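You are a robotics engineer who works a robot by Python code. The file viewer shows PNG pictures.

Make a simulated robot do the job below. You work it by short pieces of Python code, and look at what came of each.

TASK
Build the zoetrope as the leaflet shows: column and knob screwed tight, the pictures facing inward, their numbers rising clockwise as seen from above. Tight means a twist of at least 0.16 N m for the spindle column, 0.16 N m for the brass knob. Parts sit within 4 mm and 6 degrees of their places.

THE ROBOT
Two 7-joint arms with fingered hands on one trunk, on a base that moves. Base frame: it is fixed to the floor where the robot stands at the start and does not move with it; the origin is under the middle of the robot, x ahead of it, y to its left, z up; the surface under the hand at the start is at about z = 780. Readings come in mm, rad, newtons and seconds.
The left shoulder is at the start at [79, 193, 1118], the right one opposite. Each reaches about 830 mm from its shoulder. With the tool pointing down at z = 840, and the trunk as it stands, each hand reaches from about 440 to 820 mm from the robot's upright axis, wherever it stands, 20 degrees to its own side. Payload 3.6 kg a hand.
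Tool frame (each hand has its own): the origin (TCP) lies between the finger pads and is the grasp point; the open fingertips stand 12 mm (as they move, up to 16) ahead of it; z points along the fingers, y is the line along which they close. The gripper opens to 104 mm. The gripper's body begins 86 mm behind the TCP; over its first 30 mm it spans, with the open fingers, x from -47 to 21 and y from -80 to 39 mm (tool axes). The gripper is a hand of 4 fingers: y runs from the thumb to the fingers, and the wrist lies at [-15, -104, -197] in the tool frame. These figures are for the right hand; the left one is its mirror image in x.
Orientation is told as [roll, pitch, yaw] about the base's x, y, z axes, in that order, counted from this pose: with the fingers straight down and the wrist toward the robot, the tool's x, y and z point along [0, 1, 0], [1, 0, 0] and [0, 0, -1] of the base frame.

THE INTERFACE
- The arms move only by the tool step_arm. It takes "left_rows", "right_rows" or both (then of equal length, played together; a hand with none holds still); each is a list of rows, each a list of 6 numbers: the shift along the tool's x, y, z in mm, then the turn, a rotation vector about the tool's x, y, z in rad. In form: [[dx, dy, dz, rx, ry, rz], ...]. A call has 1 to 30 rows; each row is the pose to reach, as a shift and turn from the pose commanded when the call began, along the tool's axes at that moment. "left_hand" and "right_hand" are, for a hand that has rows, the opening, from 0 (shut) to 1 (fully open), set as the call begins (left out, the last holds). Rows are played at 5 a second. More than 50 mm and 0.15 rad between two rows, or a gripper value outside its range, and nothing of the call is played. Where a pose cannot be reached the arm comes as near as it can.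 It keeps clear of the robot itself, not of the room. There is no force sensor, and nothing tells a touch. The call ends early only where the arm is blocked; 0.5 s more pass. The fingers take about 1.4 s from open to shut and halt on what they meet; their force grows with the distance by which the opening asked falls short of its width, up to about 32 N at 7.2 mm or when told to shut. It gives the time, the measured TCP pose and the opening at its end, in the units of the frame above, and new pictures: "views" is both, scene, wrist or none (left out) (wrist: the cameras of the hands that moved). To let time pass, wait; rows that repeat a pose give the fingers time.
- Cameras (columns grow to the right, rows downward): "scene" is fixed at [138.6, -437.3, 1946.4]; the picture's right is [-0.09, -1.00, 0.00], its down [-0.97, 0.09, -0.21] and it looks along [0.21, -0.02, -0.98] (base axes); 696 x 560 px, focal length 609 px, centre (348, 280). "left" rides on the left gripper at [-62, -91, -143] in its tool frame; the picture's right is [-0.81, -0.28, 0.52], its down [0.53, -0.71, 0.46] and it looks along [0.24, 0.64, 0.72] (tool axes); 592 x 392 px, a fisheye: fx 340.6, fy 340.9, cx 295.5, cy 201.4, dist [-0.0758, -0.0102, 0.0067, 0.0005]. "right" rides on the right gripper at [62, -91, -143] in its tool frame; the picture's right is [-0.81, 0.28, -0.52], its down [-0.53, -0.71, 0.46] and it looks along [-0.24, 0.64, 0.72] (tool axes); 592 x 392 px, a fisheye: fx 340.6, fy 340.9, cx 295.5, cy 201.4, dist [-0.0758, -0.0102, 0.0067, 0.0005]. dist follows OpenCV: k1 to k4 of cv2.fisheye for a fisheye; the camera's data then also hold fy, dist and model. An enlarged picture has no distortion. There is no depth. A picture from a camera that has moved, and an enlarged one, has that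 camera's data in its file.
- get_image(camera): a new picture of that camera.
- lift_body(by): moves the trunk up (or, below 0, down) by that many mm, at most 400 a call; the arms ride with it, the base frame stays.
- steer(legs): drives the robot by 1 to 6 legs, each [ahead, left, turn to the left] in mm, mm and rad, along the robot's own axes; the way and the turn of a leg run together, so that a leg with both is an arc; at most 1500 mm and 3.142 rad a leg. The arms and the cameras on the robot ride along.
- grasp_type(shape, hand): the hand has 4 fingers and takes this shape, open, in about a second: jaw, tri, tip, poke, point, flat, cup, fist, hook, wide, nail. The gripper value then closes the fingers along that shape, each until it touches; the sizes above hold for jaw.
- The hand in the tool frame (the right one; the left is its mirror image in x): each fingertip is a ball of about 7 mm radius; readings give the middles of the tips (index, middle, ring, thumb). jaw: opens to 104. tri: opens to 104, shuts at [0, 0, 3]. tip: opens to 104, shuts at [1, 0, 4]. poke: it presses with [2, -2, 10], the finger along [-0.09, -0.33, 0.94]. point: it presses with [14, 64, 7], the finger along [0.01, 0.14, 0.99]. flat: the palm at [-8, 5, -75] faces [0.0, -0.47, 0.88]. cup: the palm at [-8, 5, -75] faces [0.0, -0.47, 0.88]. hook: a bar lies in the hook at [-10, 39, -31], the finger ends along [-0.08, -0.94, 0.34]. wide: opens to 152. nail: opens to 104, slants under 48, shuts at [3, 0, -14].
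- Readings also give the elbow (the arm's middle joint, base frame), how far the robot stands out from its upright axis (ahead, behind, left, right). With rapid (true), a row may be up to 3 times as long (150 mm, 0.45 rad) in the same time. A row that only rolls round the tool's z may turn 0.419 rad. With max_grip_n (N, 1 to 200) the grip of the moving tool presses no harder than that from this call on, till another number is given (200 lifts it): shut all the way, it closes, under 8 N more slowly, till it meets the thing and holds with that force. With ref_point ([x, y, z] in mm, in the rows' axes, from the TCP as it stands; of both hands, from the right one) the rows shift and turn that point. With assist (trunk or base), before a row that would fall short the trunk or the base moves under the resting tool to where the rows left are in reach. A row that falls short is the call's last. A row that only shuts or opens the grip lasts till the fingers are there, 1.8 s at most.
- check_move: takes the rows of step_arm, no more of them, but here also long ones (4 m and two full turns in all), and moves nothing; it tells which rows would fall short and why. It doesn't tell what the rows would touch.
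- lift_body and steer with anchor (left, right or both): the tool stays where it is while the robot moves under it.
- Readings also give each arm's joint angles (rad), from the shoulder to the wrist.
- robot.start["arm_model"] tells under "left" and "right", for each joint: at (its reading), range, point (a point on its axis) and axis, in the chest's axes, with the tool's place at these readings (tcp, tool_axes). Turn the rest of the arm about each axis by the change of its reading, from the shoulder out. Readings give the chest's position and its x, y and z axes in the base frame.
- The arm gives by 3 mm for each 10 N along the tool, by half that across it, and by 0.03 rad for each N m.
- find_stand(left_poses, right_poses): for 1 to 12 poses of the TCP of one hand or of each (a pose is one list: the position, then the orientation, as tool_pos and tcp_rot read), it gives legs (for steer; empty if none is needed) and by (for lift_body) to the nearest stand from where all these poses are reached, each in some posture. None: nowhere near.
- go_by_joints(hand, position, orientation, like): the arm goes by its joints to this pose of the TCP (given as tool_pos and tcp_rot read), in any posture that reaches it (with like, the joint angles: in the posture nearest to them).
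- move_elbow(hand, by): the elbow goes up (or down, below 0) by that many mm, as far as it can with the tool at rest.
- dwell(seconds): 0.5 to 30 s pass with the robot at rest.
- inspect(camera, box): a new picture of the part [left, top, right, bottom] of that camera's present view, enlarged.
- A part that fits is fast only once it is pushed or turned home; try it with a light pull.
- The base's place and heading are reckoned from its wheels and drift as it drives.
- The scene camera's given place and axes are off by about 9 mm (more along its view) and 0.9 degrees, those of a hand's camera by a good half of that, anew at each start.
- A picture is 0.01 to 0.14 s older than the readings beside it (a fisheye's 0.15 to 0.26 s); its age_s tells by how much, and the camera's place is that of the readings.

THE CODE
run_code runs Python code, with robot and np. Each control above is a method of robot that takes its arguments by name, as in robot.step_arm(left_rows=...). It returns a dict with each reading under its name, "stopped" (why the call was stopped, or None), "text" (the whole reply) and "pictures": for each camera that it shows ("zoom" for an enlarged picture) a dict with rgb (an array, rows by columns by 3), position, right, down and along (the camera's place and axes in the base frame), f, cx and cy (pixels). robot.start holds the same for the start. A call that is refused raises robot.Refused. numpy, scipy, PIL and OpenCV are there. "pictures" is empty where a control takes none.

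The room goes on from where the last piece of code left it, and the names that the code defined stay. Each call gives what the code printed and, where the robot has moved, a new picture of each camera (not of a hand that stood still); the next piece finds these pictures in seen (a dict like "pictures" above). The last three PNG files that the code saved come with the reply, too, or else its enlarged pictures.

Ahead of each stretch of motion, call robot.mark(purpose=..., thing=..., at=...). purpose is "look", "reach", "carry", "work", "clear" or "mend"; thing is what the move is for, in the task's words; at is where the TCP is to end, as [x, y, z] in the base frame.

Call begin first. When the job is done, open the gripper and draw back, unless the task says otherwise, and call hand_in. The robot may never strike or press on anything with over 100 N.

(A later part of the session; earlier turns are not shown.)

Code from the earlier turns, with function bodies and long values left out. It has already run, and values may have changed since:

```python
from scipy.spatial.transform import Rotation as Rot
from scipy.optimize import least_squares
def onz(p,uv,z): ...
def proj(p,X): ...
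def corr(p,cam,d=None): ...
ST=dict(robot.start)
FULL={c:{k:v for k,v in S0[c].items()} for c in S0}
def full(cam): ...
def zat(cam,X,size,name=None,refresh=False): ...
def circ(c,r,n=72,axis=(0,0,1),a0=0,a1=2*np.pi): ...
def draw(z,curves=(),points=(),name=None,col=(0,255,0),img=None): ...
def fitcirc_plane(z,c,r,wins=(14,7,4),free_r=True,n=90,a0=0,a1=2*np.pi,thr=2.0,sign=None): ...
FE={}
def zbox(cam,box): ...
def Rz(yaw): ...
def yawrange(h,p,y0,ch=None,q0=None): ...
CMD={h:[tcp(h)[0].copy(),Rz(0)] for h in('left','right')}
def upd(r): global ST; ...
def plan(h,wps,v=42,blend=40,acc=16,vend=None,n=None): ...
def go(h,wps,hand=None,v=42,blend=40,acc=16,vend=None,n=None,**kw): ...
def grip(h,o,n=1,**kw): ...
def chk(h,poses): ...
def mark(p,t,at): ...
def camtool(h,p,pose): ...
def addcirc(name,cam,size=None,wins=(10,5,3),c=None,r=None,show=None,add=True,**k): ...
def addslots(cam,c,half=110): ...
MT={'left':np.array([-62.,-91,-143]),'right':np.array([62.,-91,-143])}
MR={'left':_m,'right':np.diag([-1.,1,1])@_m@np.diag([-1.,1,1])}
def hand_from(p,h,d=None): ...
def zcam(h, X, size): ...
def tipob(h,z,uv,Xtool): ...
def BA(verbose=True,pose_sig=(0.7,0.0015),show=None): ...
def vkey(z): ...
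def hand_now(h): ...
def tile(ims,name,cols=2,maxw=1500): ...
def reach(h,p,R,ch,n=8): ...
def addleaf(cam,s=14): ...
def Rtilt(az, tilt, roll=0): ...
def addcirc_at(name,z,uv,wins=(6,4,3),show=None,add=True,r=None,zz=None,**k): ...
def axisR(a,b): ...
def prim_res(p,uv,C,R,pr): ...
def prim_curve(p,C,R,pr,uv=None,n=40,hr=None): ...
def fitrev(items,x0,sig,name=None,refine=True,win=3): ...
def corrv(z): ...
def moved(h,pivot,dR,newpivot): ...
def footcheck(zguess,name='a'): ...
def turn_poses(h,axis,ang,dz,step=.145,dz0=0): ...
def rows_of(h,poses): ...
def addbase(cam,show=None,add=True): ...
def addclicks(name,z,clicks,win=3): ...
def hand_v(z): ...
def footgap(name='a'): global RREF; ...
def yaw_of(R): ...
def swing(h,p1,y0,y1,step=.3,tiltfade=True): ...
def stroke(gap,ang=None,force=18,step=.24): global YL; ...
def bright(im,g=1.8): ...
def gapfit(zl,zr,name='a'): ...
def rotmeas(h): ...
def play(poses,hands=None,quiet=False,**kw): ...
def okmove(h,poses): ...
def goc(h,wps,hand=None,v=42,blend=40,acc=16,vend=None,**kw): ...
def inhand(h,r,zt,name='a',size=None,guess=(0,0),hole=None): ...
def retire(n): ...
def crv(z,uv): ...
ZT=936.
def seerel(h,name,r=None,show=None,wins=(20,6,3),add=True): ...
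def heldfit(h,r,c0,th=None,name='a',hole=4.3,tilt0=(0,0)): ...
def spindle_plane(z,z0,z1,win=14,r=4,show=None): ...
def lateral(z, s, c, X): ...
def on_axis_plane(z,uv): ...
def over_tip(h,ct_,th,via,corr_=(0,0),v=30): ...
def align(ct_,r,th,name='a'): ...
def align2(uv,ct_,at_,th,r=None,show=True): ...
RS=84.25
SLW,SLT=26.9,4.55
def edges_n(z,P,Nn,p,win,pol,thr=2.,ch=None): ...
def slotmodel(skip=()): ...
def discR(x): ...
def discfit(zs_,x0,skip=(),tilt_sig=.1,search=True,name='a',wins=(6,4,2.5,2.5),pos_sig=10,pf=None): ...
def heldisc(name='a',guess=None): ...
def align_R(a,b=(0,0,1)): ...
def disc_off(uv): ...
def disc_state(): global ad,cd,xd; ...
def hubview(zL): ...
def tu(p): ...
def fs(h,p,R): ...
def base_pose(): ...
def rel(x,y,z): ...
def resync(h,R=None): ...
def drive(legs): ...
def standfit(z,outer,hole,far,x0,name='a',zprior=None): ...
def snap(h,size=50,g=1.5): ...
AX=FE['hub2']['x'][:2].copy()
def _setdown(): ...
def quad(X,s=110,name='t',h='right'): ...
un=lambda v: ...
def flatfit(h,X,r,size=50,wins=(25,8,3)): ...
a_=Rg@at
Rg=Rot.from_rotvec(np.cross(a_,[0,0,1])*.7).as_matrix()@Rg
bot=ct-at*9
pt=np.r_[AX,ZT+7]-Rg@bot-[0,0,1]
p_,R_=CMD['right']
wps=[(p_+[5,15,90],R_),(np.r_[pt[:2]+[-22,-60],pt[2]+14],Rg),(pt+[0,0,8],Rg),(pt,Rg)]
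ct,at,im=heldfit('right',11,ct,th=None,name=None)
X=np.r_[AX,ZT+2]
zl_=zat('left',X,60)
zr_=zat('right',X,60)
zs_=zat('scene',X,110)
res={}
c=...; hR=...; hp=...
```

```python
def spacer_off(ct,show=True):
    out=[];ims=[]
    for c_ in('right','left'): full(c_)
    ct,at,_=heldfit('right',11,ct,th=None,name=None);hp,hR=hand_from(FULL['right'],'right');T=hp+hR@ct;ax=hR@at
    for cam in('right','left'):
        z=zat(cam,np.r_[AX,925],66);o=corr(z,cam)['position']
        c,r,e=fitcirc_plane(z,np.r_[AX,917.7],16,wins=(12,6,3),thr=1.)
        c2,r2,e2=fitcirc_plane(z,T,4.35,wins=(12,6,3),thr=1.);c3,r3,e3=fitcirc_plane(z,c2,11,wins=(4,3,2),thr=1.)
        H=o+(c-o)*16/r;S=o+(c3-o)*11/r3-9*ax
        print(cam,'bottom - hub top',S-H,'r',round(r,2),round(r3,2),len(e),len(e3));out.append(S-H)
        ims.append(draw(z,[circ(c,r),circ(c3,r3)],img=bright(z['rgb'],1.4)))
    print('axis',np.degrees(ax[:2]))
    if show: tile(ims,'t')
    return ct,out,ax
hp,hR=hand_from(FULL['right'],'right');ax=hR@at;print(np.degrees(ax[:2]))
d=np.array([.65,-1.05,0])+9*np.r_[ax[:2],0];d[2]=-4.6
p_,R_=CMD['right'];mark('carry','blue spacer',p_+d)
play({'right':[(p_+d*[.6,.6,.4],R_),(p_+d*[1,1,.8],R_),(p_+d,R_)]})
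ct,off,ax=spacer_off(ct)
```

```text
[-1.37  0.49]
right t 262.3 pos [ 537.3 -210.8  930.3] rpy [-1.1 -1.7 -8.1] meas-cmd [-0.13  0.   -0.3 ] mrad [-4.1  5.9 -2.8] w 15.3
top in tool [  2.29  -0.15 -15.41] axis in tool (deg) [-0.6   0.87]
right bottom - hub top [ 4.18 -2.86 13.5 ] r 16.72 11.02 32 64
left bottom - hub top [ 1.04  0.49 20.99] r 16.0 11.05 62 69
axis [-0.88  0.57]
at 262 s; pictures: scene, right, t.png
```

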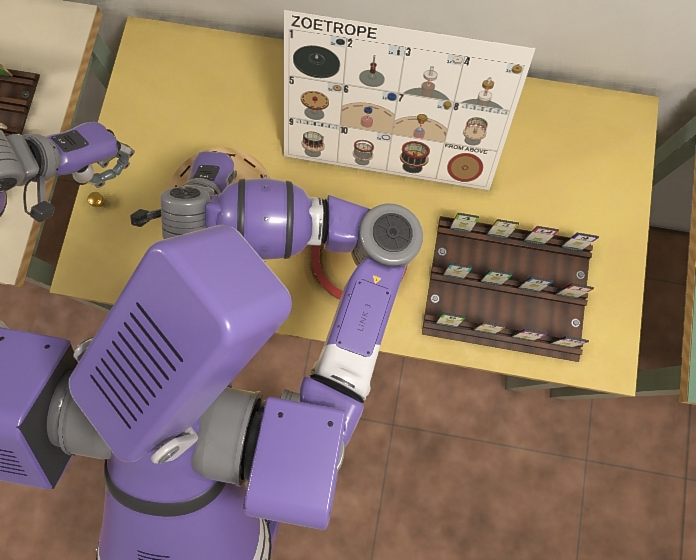

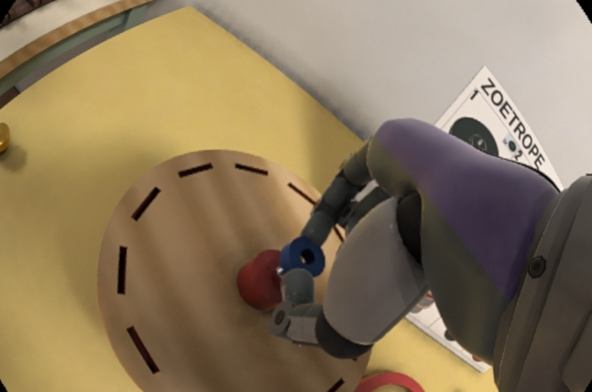

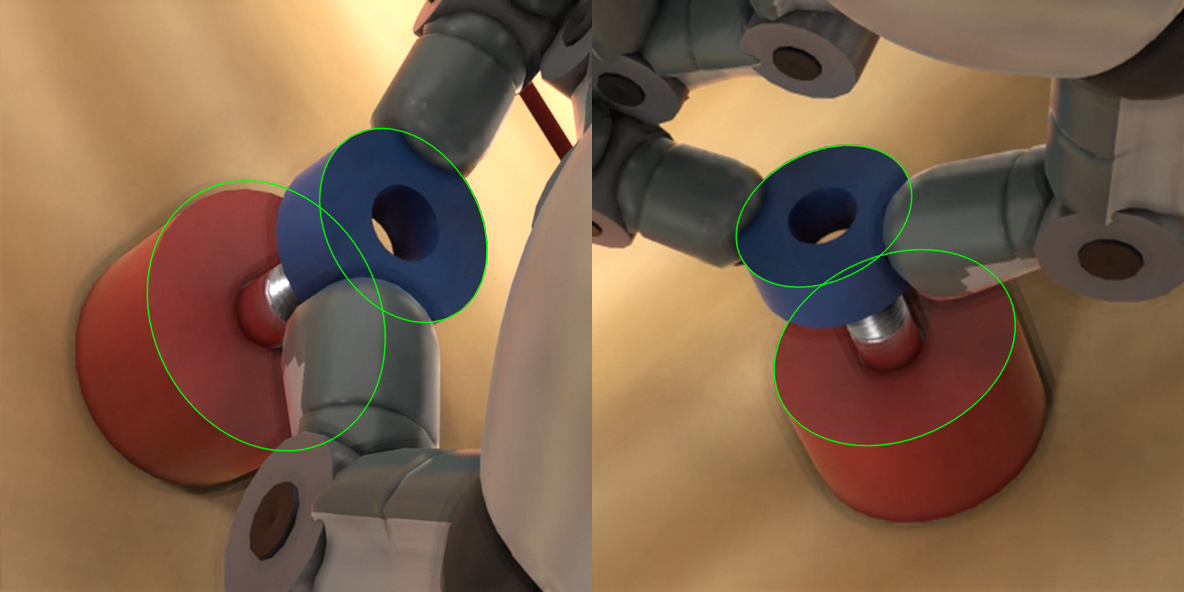

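```python
def hubfit(cam,size=66):
    z=zat(cam,np.r_[AX,925],size);best=None
    for dx,dy in[(0,0),(1,0),(-1,0),(0,1),(0,-1)]:
        c,r,e=fitcirc_plane(z,np.r_[AX+[dx,dy],917.7],16,wins=(20,8,4),thr=1.,free_r=False)
        c,r,e=fitcirc_plane(z,c,16,wins=(3,2.5),thr=1.)
        if best is None or len(e)>len(best[2]): best=(c,r,e)
    return (z,)+best
def spacer_off(ct,show=True,new=True):
    out=[];ims=[]
    if new:
        for c_ in('right','left'): full(c_)
    hp,hR=hand_from(FULL['right'],'right');T=hp+hR@ct;ax=hR@at
    for cam in('right','left'):
        z,c,r,e=hubfit(cam);o=corr(z,cam)['position']
        c2,r2,e2=fitcirc_plane(z,T,4.35,wins=(12,6,3),thr=1.);c3,r3,e3=fitcirc_plane(z,c2,11,wins=(4,3,2),thr=1.)
        H=o+(c-o)*16/r;S=o+(c3-o)*11/r3-9*ax
        print(cam,'bottom - hub top',S-H,'plain',c3-9*ax-c,'r',round(r,2),round(r3,2),len(e),len(e3),c);out.append(S-H)
        ims.append(draw(z,[circ(c,r),circ(c3,r3)],img=bright(z['rgb'],1.4)))
    if show: tile(ims,'t')
    return out
off=spacer_off(ct,new=False)
zs2=[zat('right',np.r_[AX+70*np.array([np.cos(a),np.sin(a)]),898],110) for a in np.radians([20,80,140,200])]
xd,_=discfit(zs2,[*AX,898,0,0,np.radians(-11.4)],search=np.arange(-16,-6,1.),name='a')
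```

```text
right bottom - hub top [ 1.1   0.11 20.69] plain [ 1.51 -0.27 19.95] r 15.94 11.01 52 67 [ 534.94 -207.08  917.7 ]
left bottom - hub top [ 0.88  0.83 21.45] plain [ 1.56 -0.31 19.95] r 15.98 11.06 62 67 [ 536.28 -207.24  917.7 ]
Traceback (most recent call last):
  File "code140", line 23, in <module>
    xd,_=discfit(zs2,[*AX,898,0,0,np.radians(-11.4)],search=np.arange(-16,-6,1.),name='a')
         ~~~~~~~^^^^^^^^^^^^^^^^^^^^^^^^^^^^^^^^^^^^^^^^^^^^^^^^^^^^^^^^^^^^^^^^^^^^^^^^^^
  File "code79", line 31, in discfit
    if search:
       ^^^^^^
ValueError: The truth value of an array with more than one element is ambiguous. Use a.any() or a.all()
at 262 s; pictures: t.png
```

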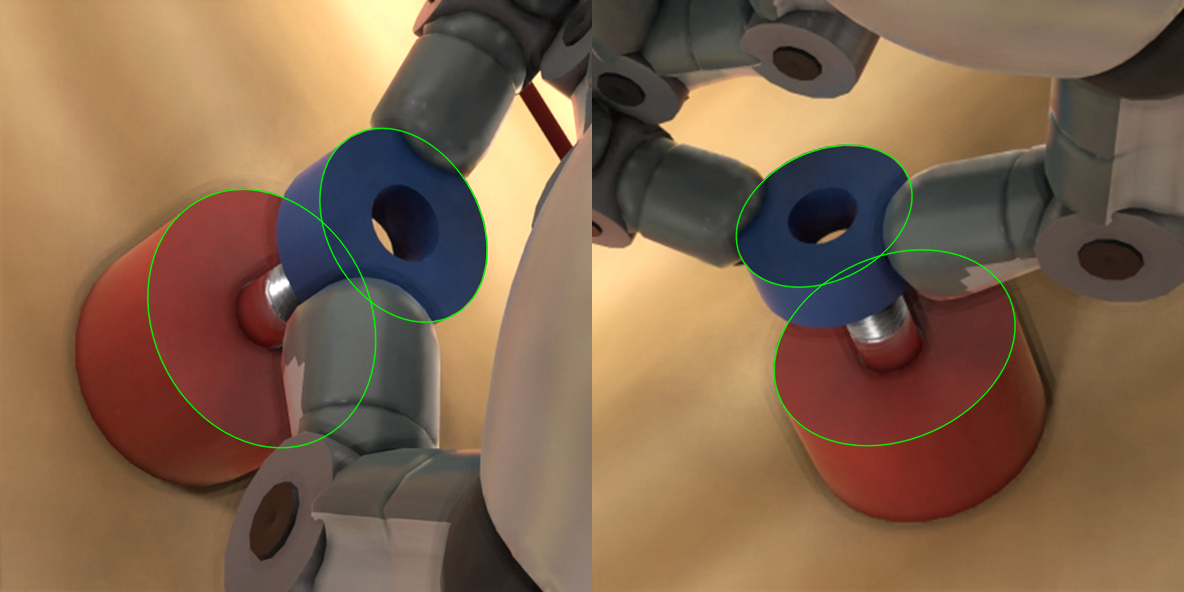

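```python
def rdisc(cam='right',angs=(20,80,140,200),phi=-11.4):
    zs2=[zat(cam,np.r_[AX+70*np.array([np.cos(a),np.sin(a)]),898],110) for a in np.radians(angs)]
    return discfit(zs2,[*AX,898,0,0,np.radians(phi)],search=list(np.radians(np.arange(-3,3.1,1.)+phi)) and True,name=None,tilt_sig=.02)[0]
xd=rdisc();xl=rdisc('left',(0,90,180,270))
d=np.array([-1.1,.1,-.5])
p_,R_=CMD['right'];mark('carry','blue spacer',p_+d)
play({'right':[(p_+d*.7,R_),(p_+d,R_)]})
off=spacer_off(ct);xd=rdisc()
```

```text
disc [ 535.17 -207.19  897.3 ] tilt [0.06 0.04] phi -11.25 inliers 270 of 271
disc [ 536.19 -207.1   897.96] tilt [0.07 0.02] phi -11.28 inliers 228 of 232
right t 263.0 pos [ 536.4 -211.3  928.9] rpy [-1.1 -1.8 -8.1] meas-cmd [ 0.07 -0.6  -1.2 ] mrad [-4.4  3.9 -2.8] w 15.3
right bottom - hub top [-0.22 -0.04 18.56] plain [-0.1  -0.15 18.41] r 16.01 11.02 53 62 [ 536.76 -208.34  917.7 ]
left bottom - hub top [-0.42  0.63 19.38] plain [ 0.01 -0.1  18.41] r 15.99 11.04 55 69 [ 536.3  -207.16  917.7 ]
disc [ 536.71 -208.2   897.85] tilt [-0.01 -0.01] phi -11.26 inliers 270 of 271
at 263 s; pictures: scene, t.png
```

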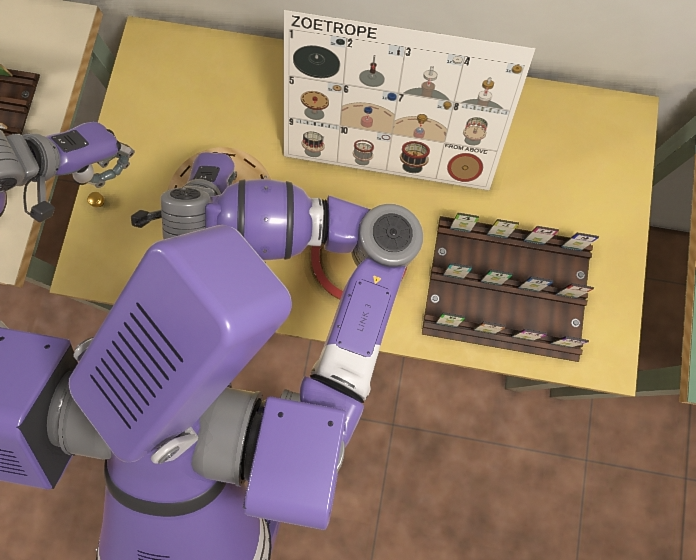

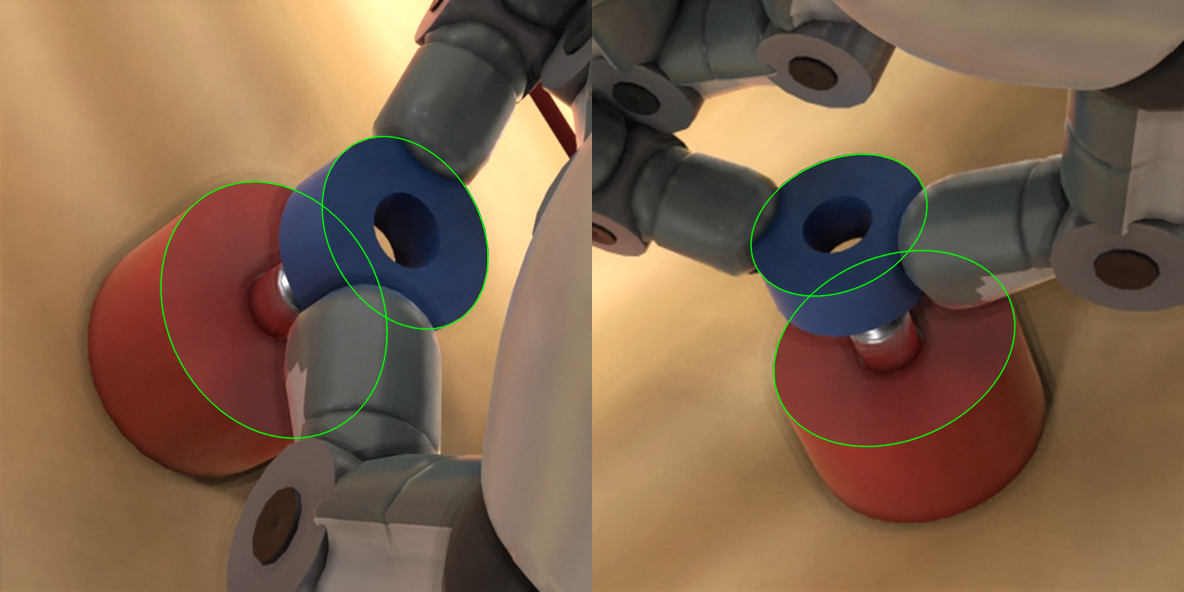

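```python
p_,R_=CMD['right'];mark('carry','blue spacer',p_+[0,0,-6])
play({'right':[(p_+[0,0,-d],R_) for d in(1,2.5,4.3,6)]})
ct2,at2,im=heldfit('right',11,ct,th=None,name=None);full('left');c=zat('left',np.r_[AX,930],60);tile([bright(im,1.6),bright(c['rgb'],1.6)],'t')
```

```text
right t 264.1 pos [ 537.1 -210.2  923.6] rpy [-1.1 -1.8 -8.1] meas-cmd [ 0.77  0.5  -0.5 ] mrad [-4.4  3.9 -2.8] w 15.3
top in tool [  2.33  -0.24 -15.51] axis in tool (deg) [-0.84  0.54]
at 264 s; pictures: scene, right, t.png
```

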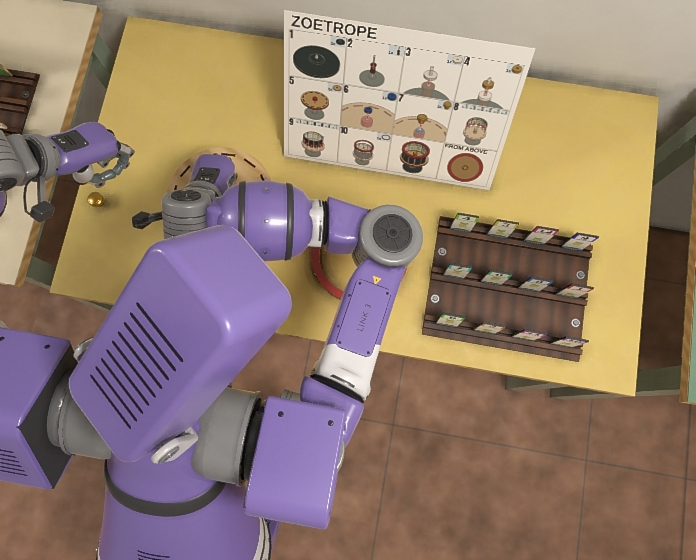

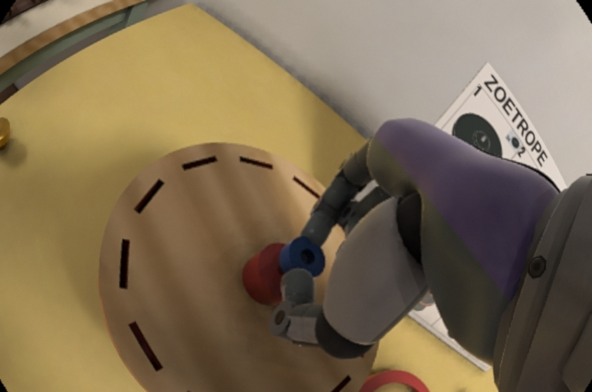

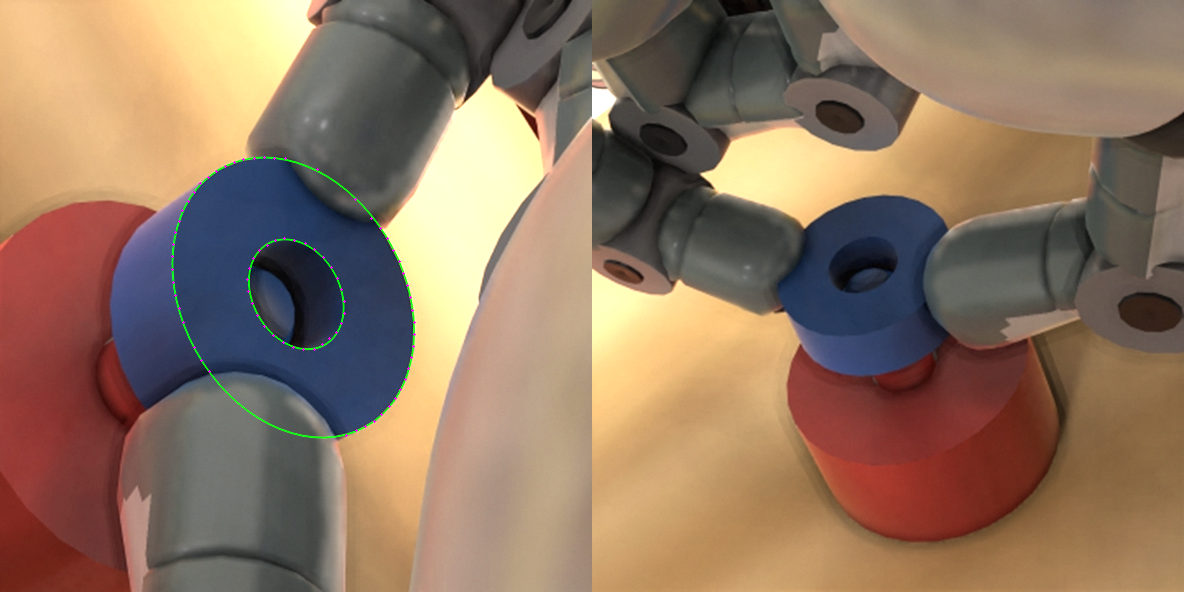

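```python
p_,R_=CMD['right'];mark('carry','blue spacer',p_+[0,0,-12.2])
play({'right':[(p_+[0,0,-d],R_) for d in(1.5,3.5,6,9,11,12.2)]})
ct2,at2,im=heldfit('right',11,ct,th=None,name=None);full('left');c=zat('left',np.r_[AX,925],60);tile([bright(im,1.6),bright(c['rgb'],1.6)],'t')
hp,hR=hand_from(FULL['right'],'right');print(hp+hR@ct2)
```

```text
right t 265.7 pos [ 536.3 -208.9  911.4] rpy [-1.1 -1.8 -8.1] meas-cmd [-0.03  1.8  -0.5 ] mrad [-3.4  3.8 -2.8] w 15.4
top in tool [  2.37  -0.38 -15.69] axis in tool (deg) [-1.01  1.57]
[ 535.46 -207.63  928.91]
at 266 s; pictures: scene, right, t.png
```

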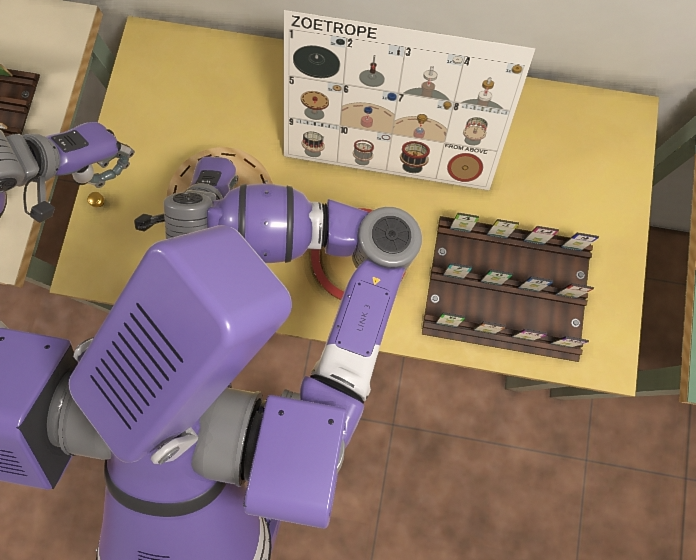

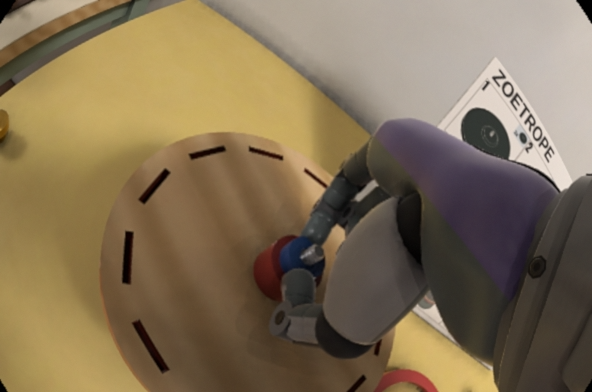

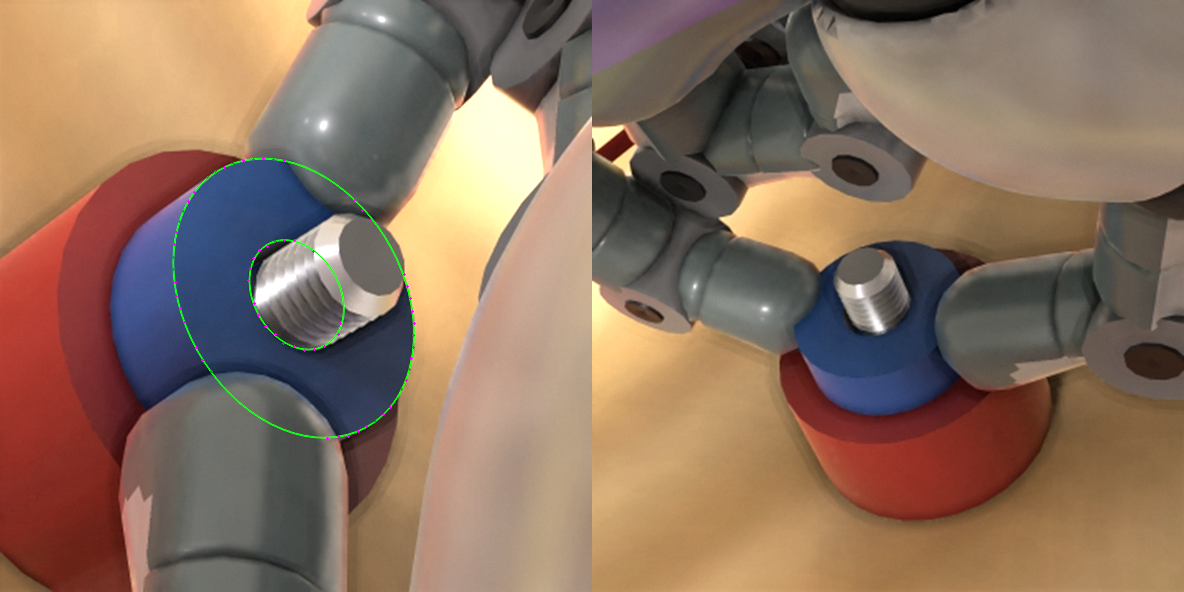

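```python
for c_ in('right','left','scene'): full(c_)
ps_=corr(FULL['scene'],'scene');K0=onz(ps_,(96,200),797);print(K0)
zk_s=zat('scene',K0,70)
ims=[zk_s['rgb']]
try:
    zk_r=zat('right',K0,70);ims.append(zk_r['rgb'])
except Exception as e: print(e)
ims.append(FULL['left']['rgb'])
ims.append(zbox('scene',[385,95,455,150])['rgb'])
tile(ims,'t')
```

```text
[586.52  62.86 797.  ]
at 266 s; pictures: t.png
```

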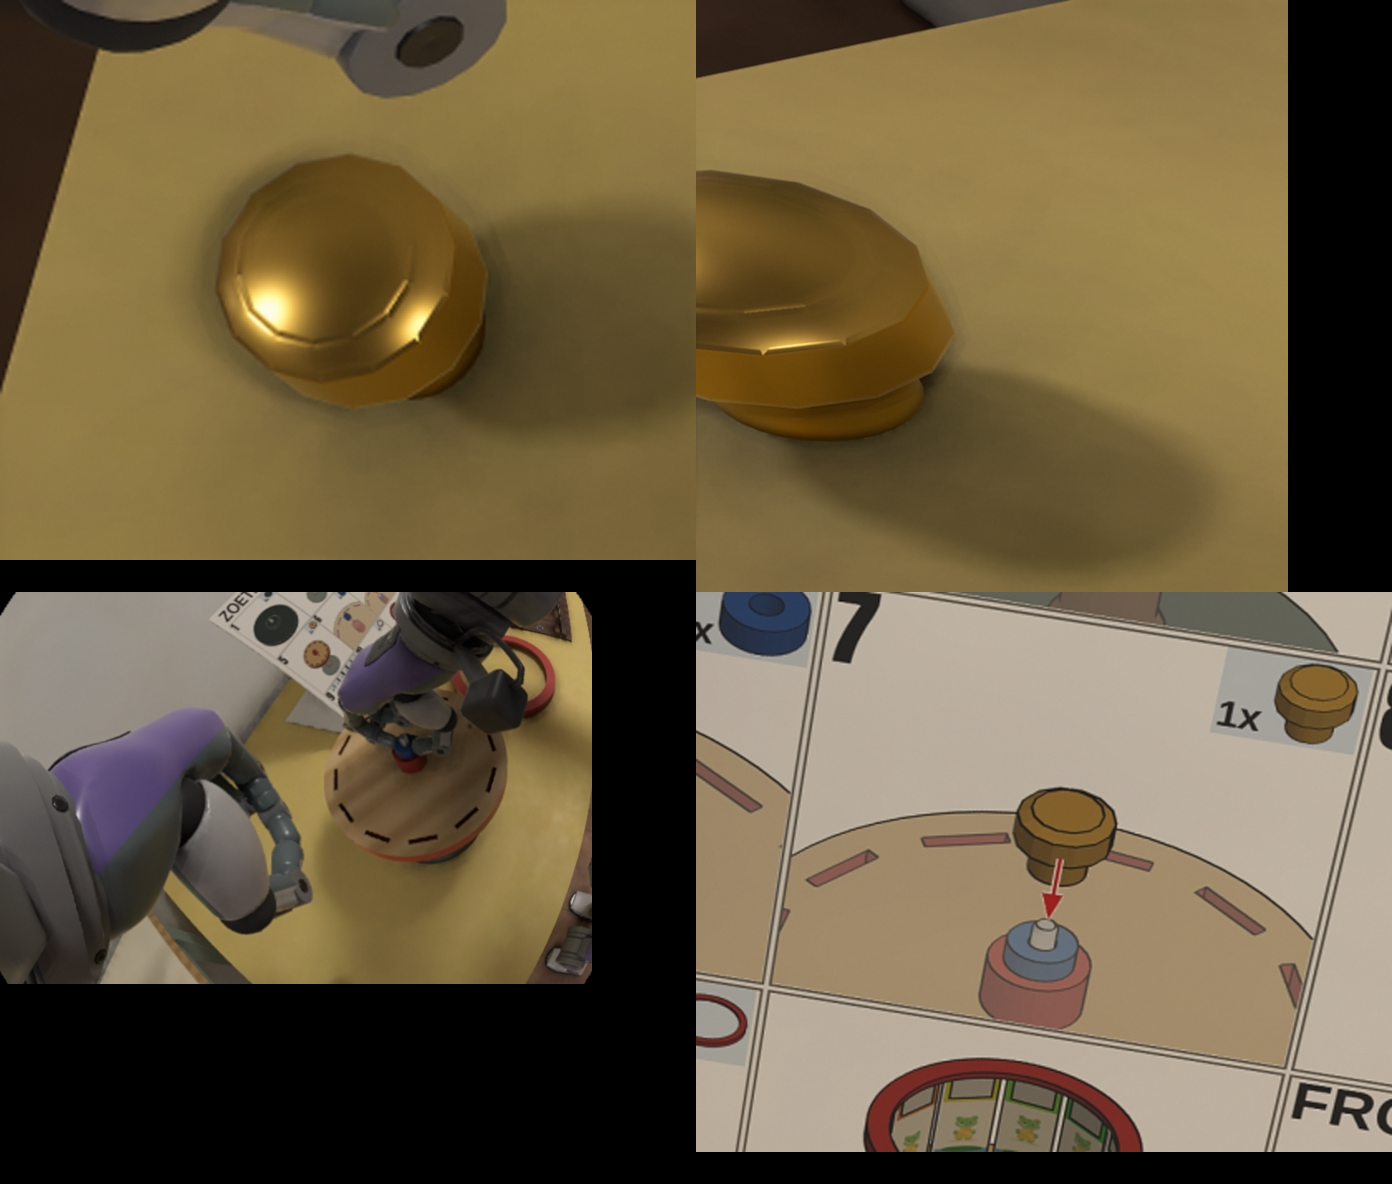

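```python
def cam_at(h,p,R):
    Rc=R@MR[h];q=dict(FULL[h]);q['position']=p+R@MT[h];q['right'],q['down'],q['along']=Rc.T;return q
pR,RR=np.array([525,-430,990.]),Rz(np.radians(25))
print(proj(cam_at('right',pR,RR),np.r_[AX,940]))
pL,RL=np.array([586,62,850.]),Rz(np.radians(-30))
print(proj(cam_at('left',pL,RL),K0), yawrange('left',np.r_[AX,945],np.radians(-30)))
p_,R_=CMD['right']
mark('clear','blue spacer',pR)
play({'right':[(p_+[0,0,.5],R_),(p_+[0,0,2],R_)]},{'right':.4},max_grip_n=30,quiet=True)
psR=plan('right',[(p_+[0,0,55],R_),(pR,RR)],v=42,acc=14,blend=25)
assert okmove('right',psR)
play({'right':psR})
mark('reach','brass knob',pL)
upd(robot.grasp_type(shape='tri',hand='left'))
psL=plan('left',[(pL+[-8,-25,110],RL),(pL,RL)],v=42,acc=14,blend=50);assert okmove('left',psL)
play({'left':psL},{'left':.5})
for c_ in('right','left','scene'): full(c_)
zk1=zat('left',K0,60);zk2=zat('right',np.r_[AX,927],60)
tile([zk1['rgb'],zk2['rgb']],'t');print(ST['left_fingertips'])
```

```text
[115.41  57.15]
[334.38 289.6 ] [-249, 105]
right t 270.1 pos [ 524.5 -429.4  988.3] rpy [-0.2 -0.1 24.8] meas-cmd [-0.5  0.6 -1.7] mrad [-2.3 -2.2 -3.3] w 41.8
left t 273.4 pos [586.5  61.3 850. ] rpy [ -0.1   0.1 -30.1] meas-cmd [ 0.5 -0.7  0. ] mrad [ 0.1  2.2 -2.4] w 52.1
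[[-8.8, 33.1, 4.4], [9.2, 33.1, 3.6], [25.0, -7.1, -54.5], [0.1, -33.6, 3.3]]
at 273 s; pictures: scene, right, left, t.png
```

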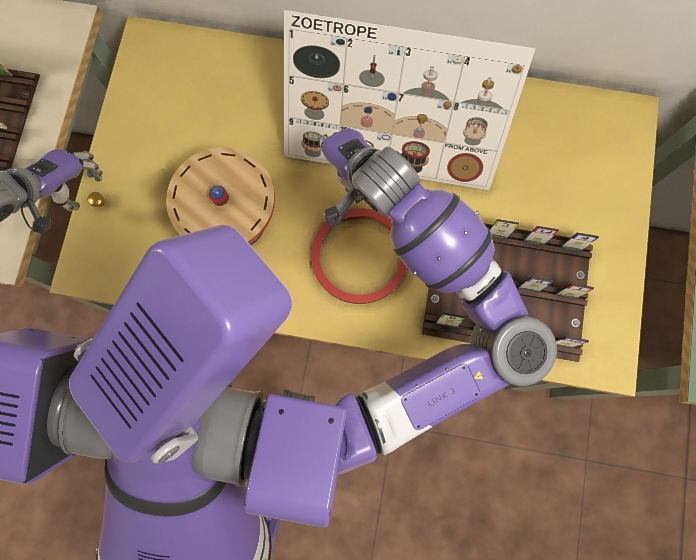

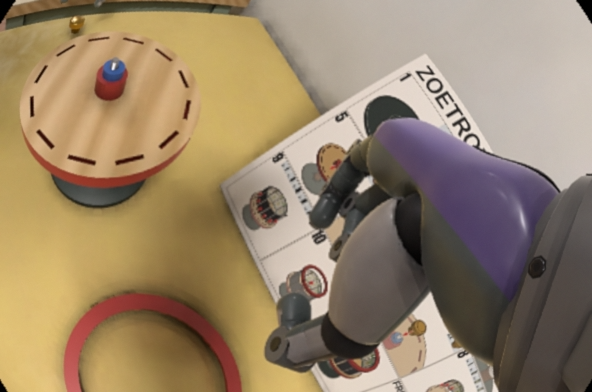

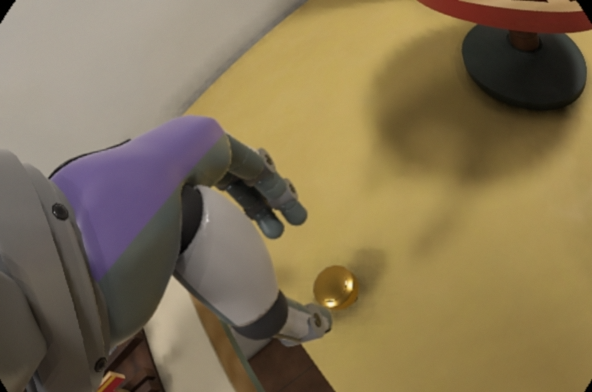

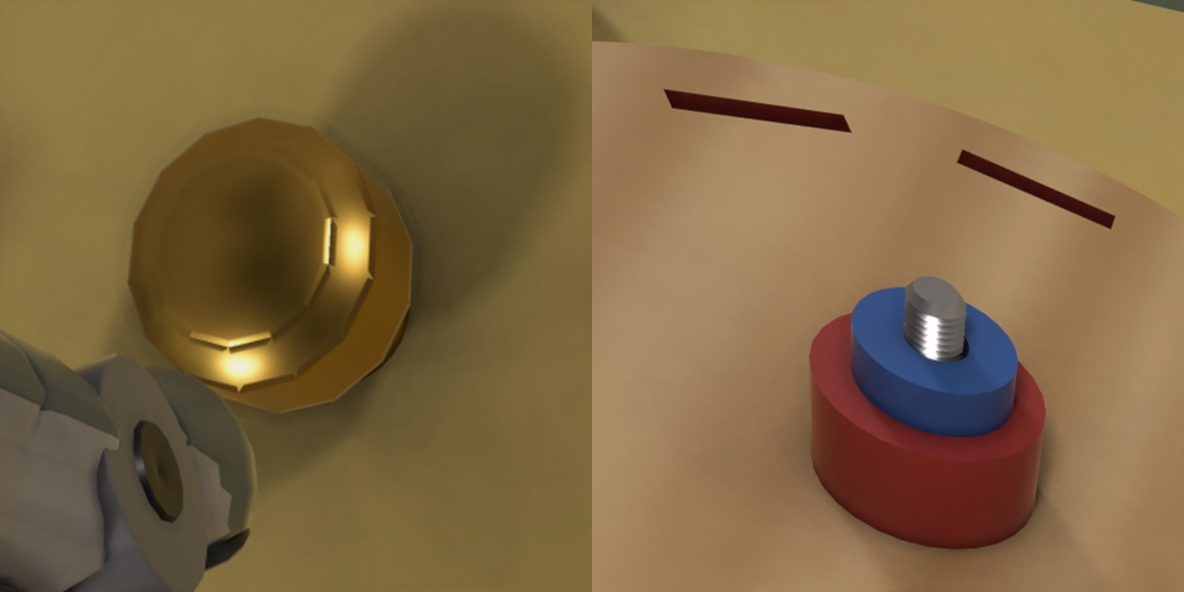

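```python
zk1=zat('left',K0,46);zk_s=zat('scene',K0,50);zk_r2=zat('right',K0,50)
tile([bright(zk1['rgb'],1.3),bright(zk_s['rgb'],1.3),bright(zk_r2['rgb'],1.3),bright(zk_r['rgb'],1.3)],'t');print(zk1['rgb'].shape,zk_s['rgb'].shape)
```

```text
(592, 592, 3) (560, 696, 3)
at 273 s; pictures: t.png
```

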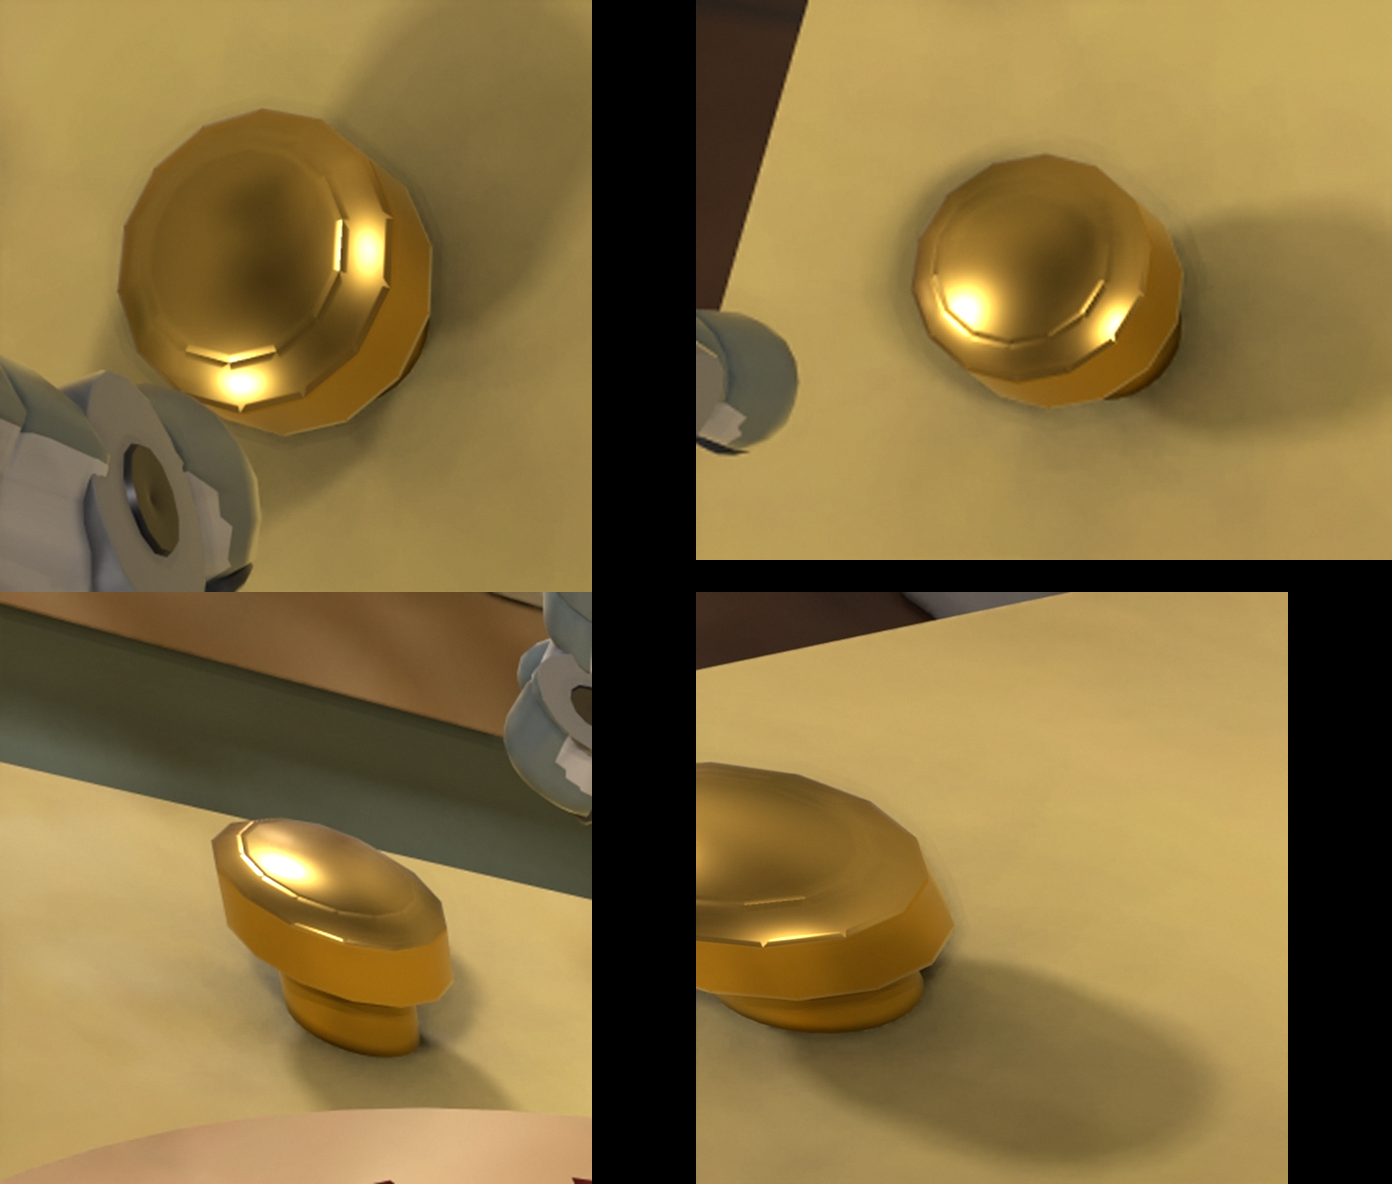

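```python
def polyv(C,Rm,r,h,ph,n=14):
    a=ph+np.arange(n)*2*np.pi/n;return C+np.c_[r*np.cos(a),r*np.sin(a),np.full(n,h)]@Rm.T
obs=[(zk1,'u',[(262,109),(203,127),(154,169),(125,227),(118,290),(241,408),(303,394),(356,348),(386,285),(387,217),(320,120)]),
(zk1,'l',[(286,435),(347,422),(398,378),(428,315),(431,247),(407,190)]),
(zk1,'t',[(231,362),(275,350),(338,272),(343,220),(186,349)]),
(zk1,'s',[(428,326),(418,355),(398,384)]),
(zk_r2,'u',[(212,246),(444,337),(441,313),(421,288),(343,347),(297,333)]),
(zk_r2,'l',[(226,326),(452,389),(441,405),(415,414),(241,347)]),
(zk_r2,'s',[(300,437),(340,457),(380,463),(412,457)]),
(zk_s,'u',[(349,155),(301,166),(217,288),(419,338),(445,294),(398,167)]),
(zk_s,'l',[(357,408),(487,272),(482,320),(407,399)]),
(zk_s,'s',[(485,335),(468,375),(425,398)])]
def kres(x):
    out=[];offs={id(zk1):np.zeros(3),id(zk_r2):x[9:12],id(zk_s):x[12:15]}
    for z,k,pts in obs:
        P=corr(z,z['cam']);C=np.r_[x[:2],780]+offs[id(z)];pts=np.array(pts,float)
        if k=='s': out.append(prim_res(P,pts,C,np.eye(3),('c',x[8],0))*.6);continue
        r,h={'u':(x[5],x[4]),'l':(x[5],x[3]),'t':(x[7],x[6])}[k]
        q=proj(P,polyv(C,np.eye(3),r,h,x[2]));j=((q[None]-pts[:,None])**2).sum(2).argmin(1);out.append((q[j]-pts).ravel())
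    return np.concatenate(out+[x[9:15]/1.0])
best=None
for ph in np.arange(0,.45,.075):
    s=least_squares(kres,[*K0[:2],ph,12,21,16,24,12,9,0,0,0,0,0,0],loss='soft_l1')
    if best is None or s.cost<best.cost: best=s
KX=best.x;print(np.round(KX,2),best.cost,np.abs(best.fun).max())
hp,hR=hand_from(FULL['left'],'left');print(hp,hR.T@(np.r_[KX[:2],780]-hp))
offs={id(zk1):np.zeros(3),id(zk_r2):KX[9:12],id(zk_s):KX[12:15]}
def kcurves(C,Rm,ph):
    cl=lambda a:np.r_[a,a[:1]]
    return [cl(polyv(C,Rm,KX[5],KX[4],ph)),cl(polyv(C,Rm,KX[5],KX[3],ph)),cl(polyv(C,Rm,KX[7],KX[6],ph)),circ(C,KX[8],60,Rm[:,2])]
tile([draw(z,kcurves(np.r_[KX[:2],780]+offs[id(z)],np.eye(3),KX[2])) for z in(zk1,zk_r2,zk_s)],'t',3)
```

```text
[587.16  62.35  -0.1   14.56  24.96  14.77  27.66  10.91   8.57  -0.81   0.2   -0.3   -0.56  -0.05  -0.41] 122.66189561168595 12.291377284837154
[587.56  62.4  850.45] [-0.05 -0.33 70.45]
tile scale 0.7184
at 273 s; pictures: t.png
```

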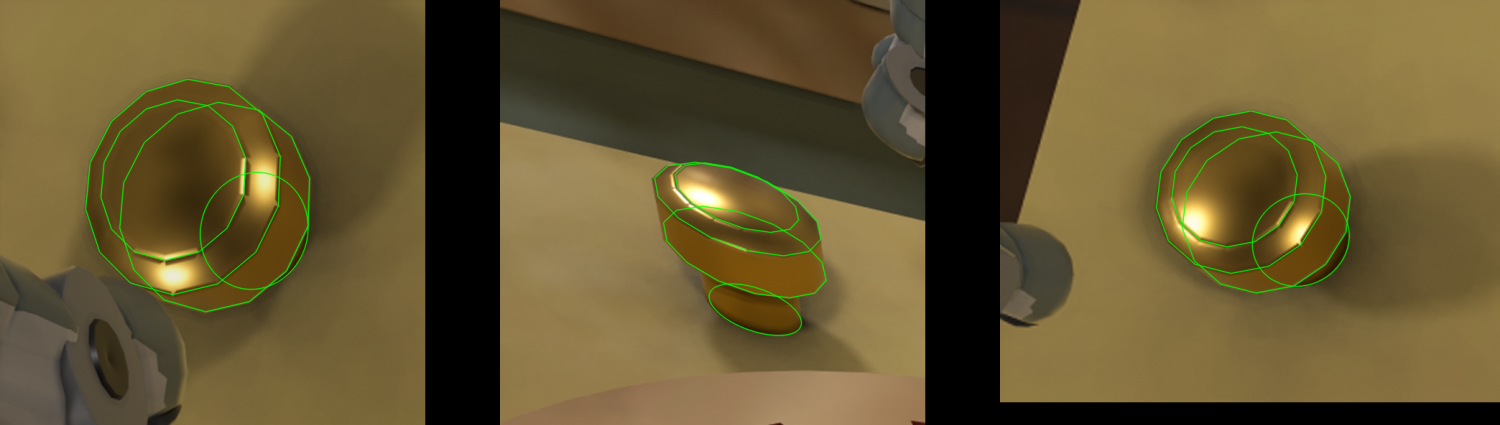

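```python
p_,R_=CMD['left'];kt=hR.T@(np.r_[KX[:2],780]-hp)
tgt=p_+R_@(kt-[0,.6,19.5+3.7]);print(tgt)
mark('reach','brass knob',tgt)
go('left',[(tgt,R_)],hand=.42,v=20,acc=9,vend=4)
grip('left',0,max_grip_n=18);print(ST['left_fingertips'])
mark('carry','brass knob',tgt+[0,0,25])
play({'left':[(tgt+[0,0,d],R_) for d in(4,13,22,25)]});print(ST['left_fingertips'])
for c_ in('right','left','scene'): full(c_)
hp,hR=hand_from(FULL['left'],'left');Ck=hp+hR@np.array([0,.6,23.2])
zk1=zat('left',Ck+[0,0,16],52);zk_r2=zat('right',Ck+[0,0,14],60)
tile([draw(z,kcurves(Ck,np.eye(3),KX[2]),img=bright(z['rgb'],1.3)) for z in(zk1,zk_r2)],'t')
```

```text
[585.17  62.42 802.75]
left t 274.9 pos [585.3  62.8 804.1] rpy [ -0.1   0.1 -30.1] meas-cmd [0.13 0.38 1.35] mrad [ 0.1  2.2 -2.4] w 43.6
left t 276.2 pos [585.3  62.8 804.1] rpy [ -0.1   0.1 -30.1] meas-cmd [0.13 0.38 1.35] mrad [ 0.1  2.2 -2.4] w 22.6
[[-9.1, 15.4, 4.7], [8.9, 16.0, 3.4], [25.6, -7.1, -56.3], [0.4, -22.4, 2.4]]
left t 277.5 pos [585.7  63.1 827.2] rpy [ -0.1   0.1 -30.1] meas-cmd [ 0.53  0.68 -0.55] mrad [ 0.1  2.2 -2.4] w 20.1
[[-9.5, 15.3, 4.2], [8.9, 16.0, 3.4], [24.8, -4.9, -65.6], [0.2, -21.3, 2.8]]
at 277 s; pictures: scene, left, t.png
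```

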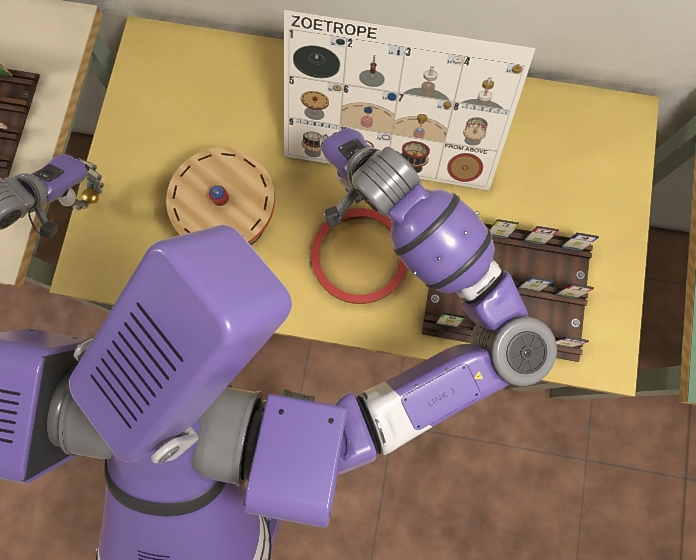

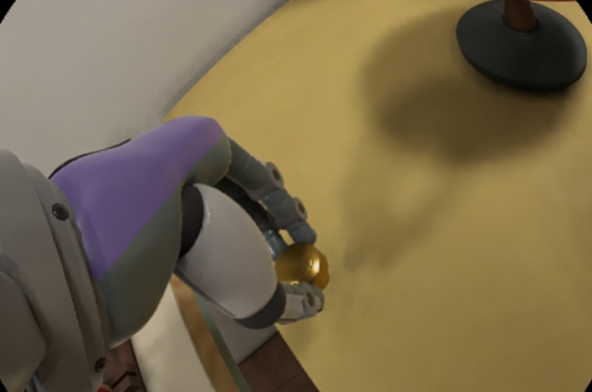

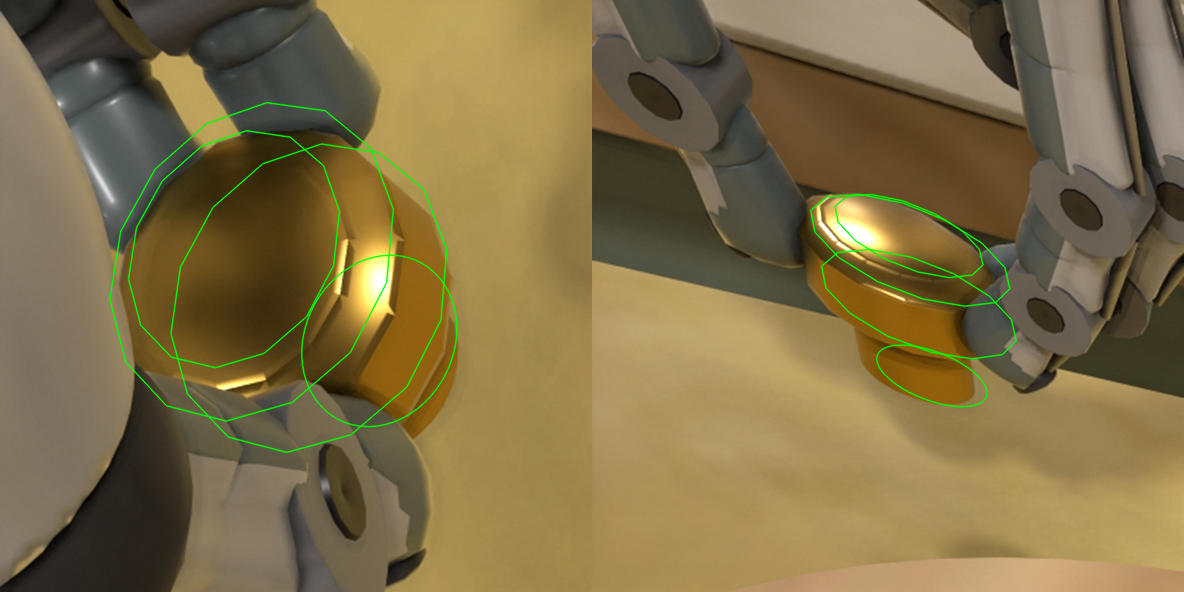

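```python
AX=np.array([536.7,-207.4])
p_,R_=CMD['left'];kb=np.array([0,-2.,23.3]);pt=np.r_[AX,ZT+7]-R_@kb
mark('carry','brass knob',pt)
goc('left',[(p_+[-5,-20,110],R_),(pt+[8,50,22],R_),(pt+[0,0,10],R_),(pt,R_)],v=44,acc=14,blend=45,vend=4);print(ST['left_fingertips'])
for c_ in('right','left','scene'): full(c_)
hp,hR=hand_from(FULL['left'],'left');Ck=hp+hR@kb
zk1=zat('left',Ck+[0,0,10],60);zk_r2=zat('right',Ck+[0,0,5],64)
tile([bright(z['rgb'],1.3) for z in(zk1,zk_r2)]+[draw(z,kcurves(Ck,np.eye(3),KX[2]),img=bright(z['rgb'],1.3)) for z in(zk1,zk_r2)],'t')
```

```text
left t 280.2 pos [ 538.  -208.3  966.6] rpy [  0.1   0.2 -30. ] meas-cmd [-0.43  0.1   0.3 ] mrad [ 2.9  3.  -0.4] w 20.6
[[-8.4, 16.4, 3.9], [8.9, 16.0, 3.4], [25.4, -4.1, -65.6], [0.2, -21.3, 2.8]]
at 280 s; pictures: scene, left, t.png
```

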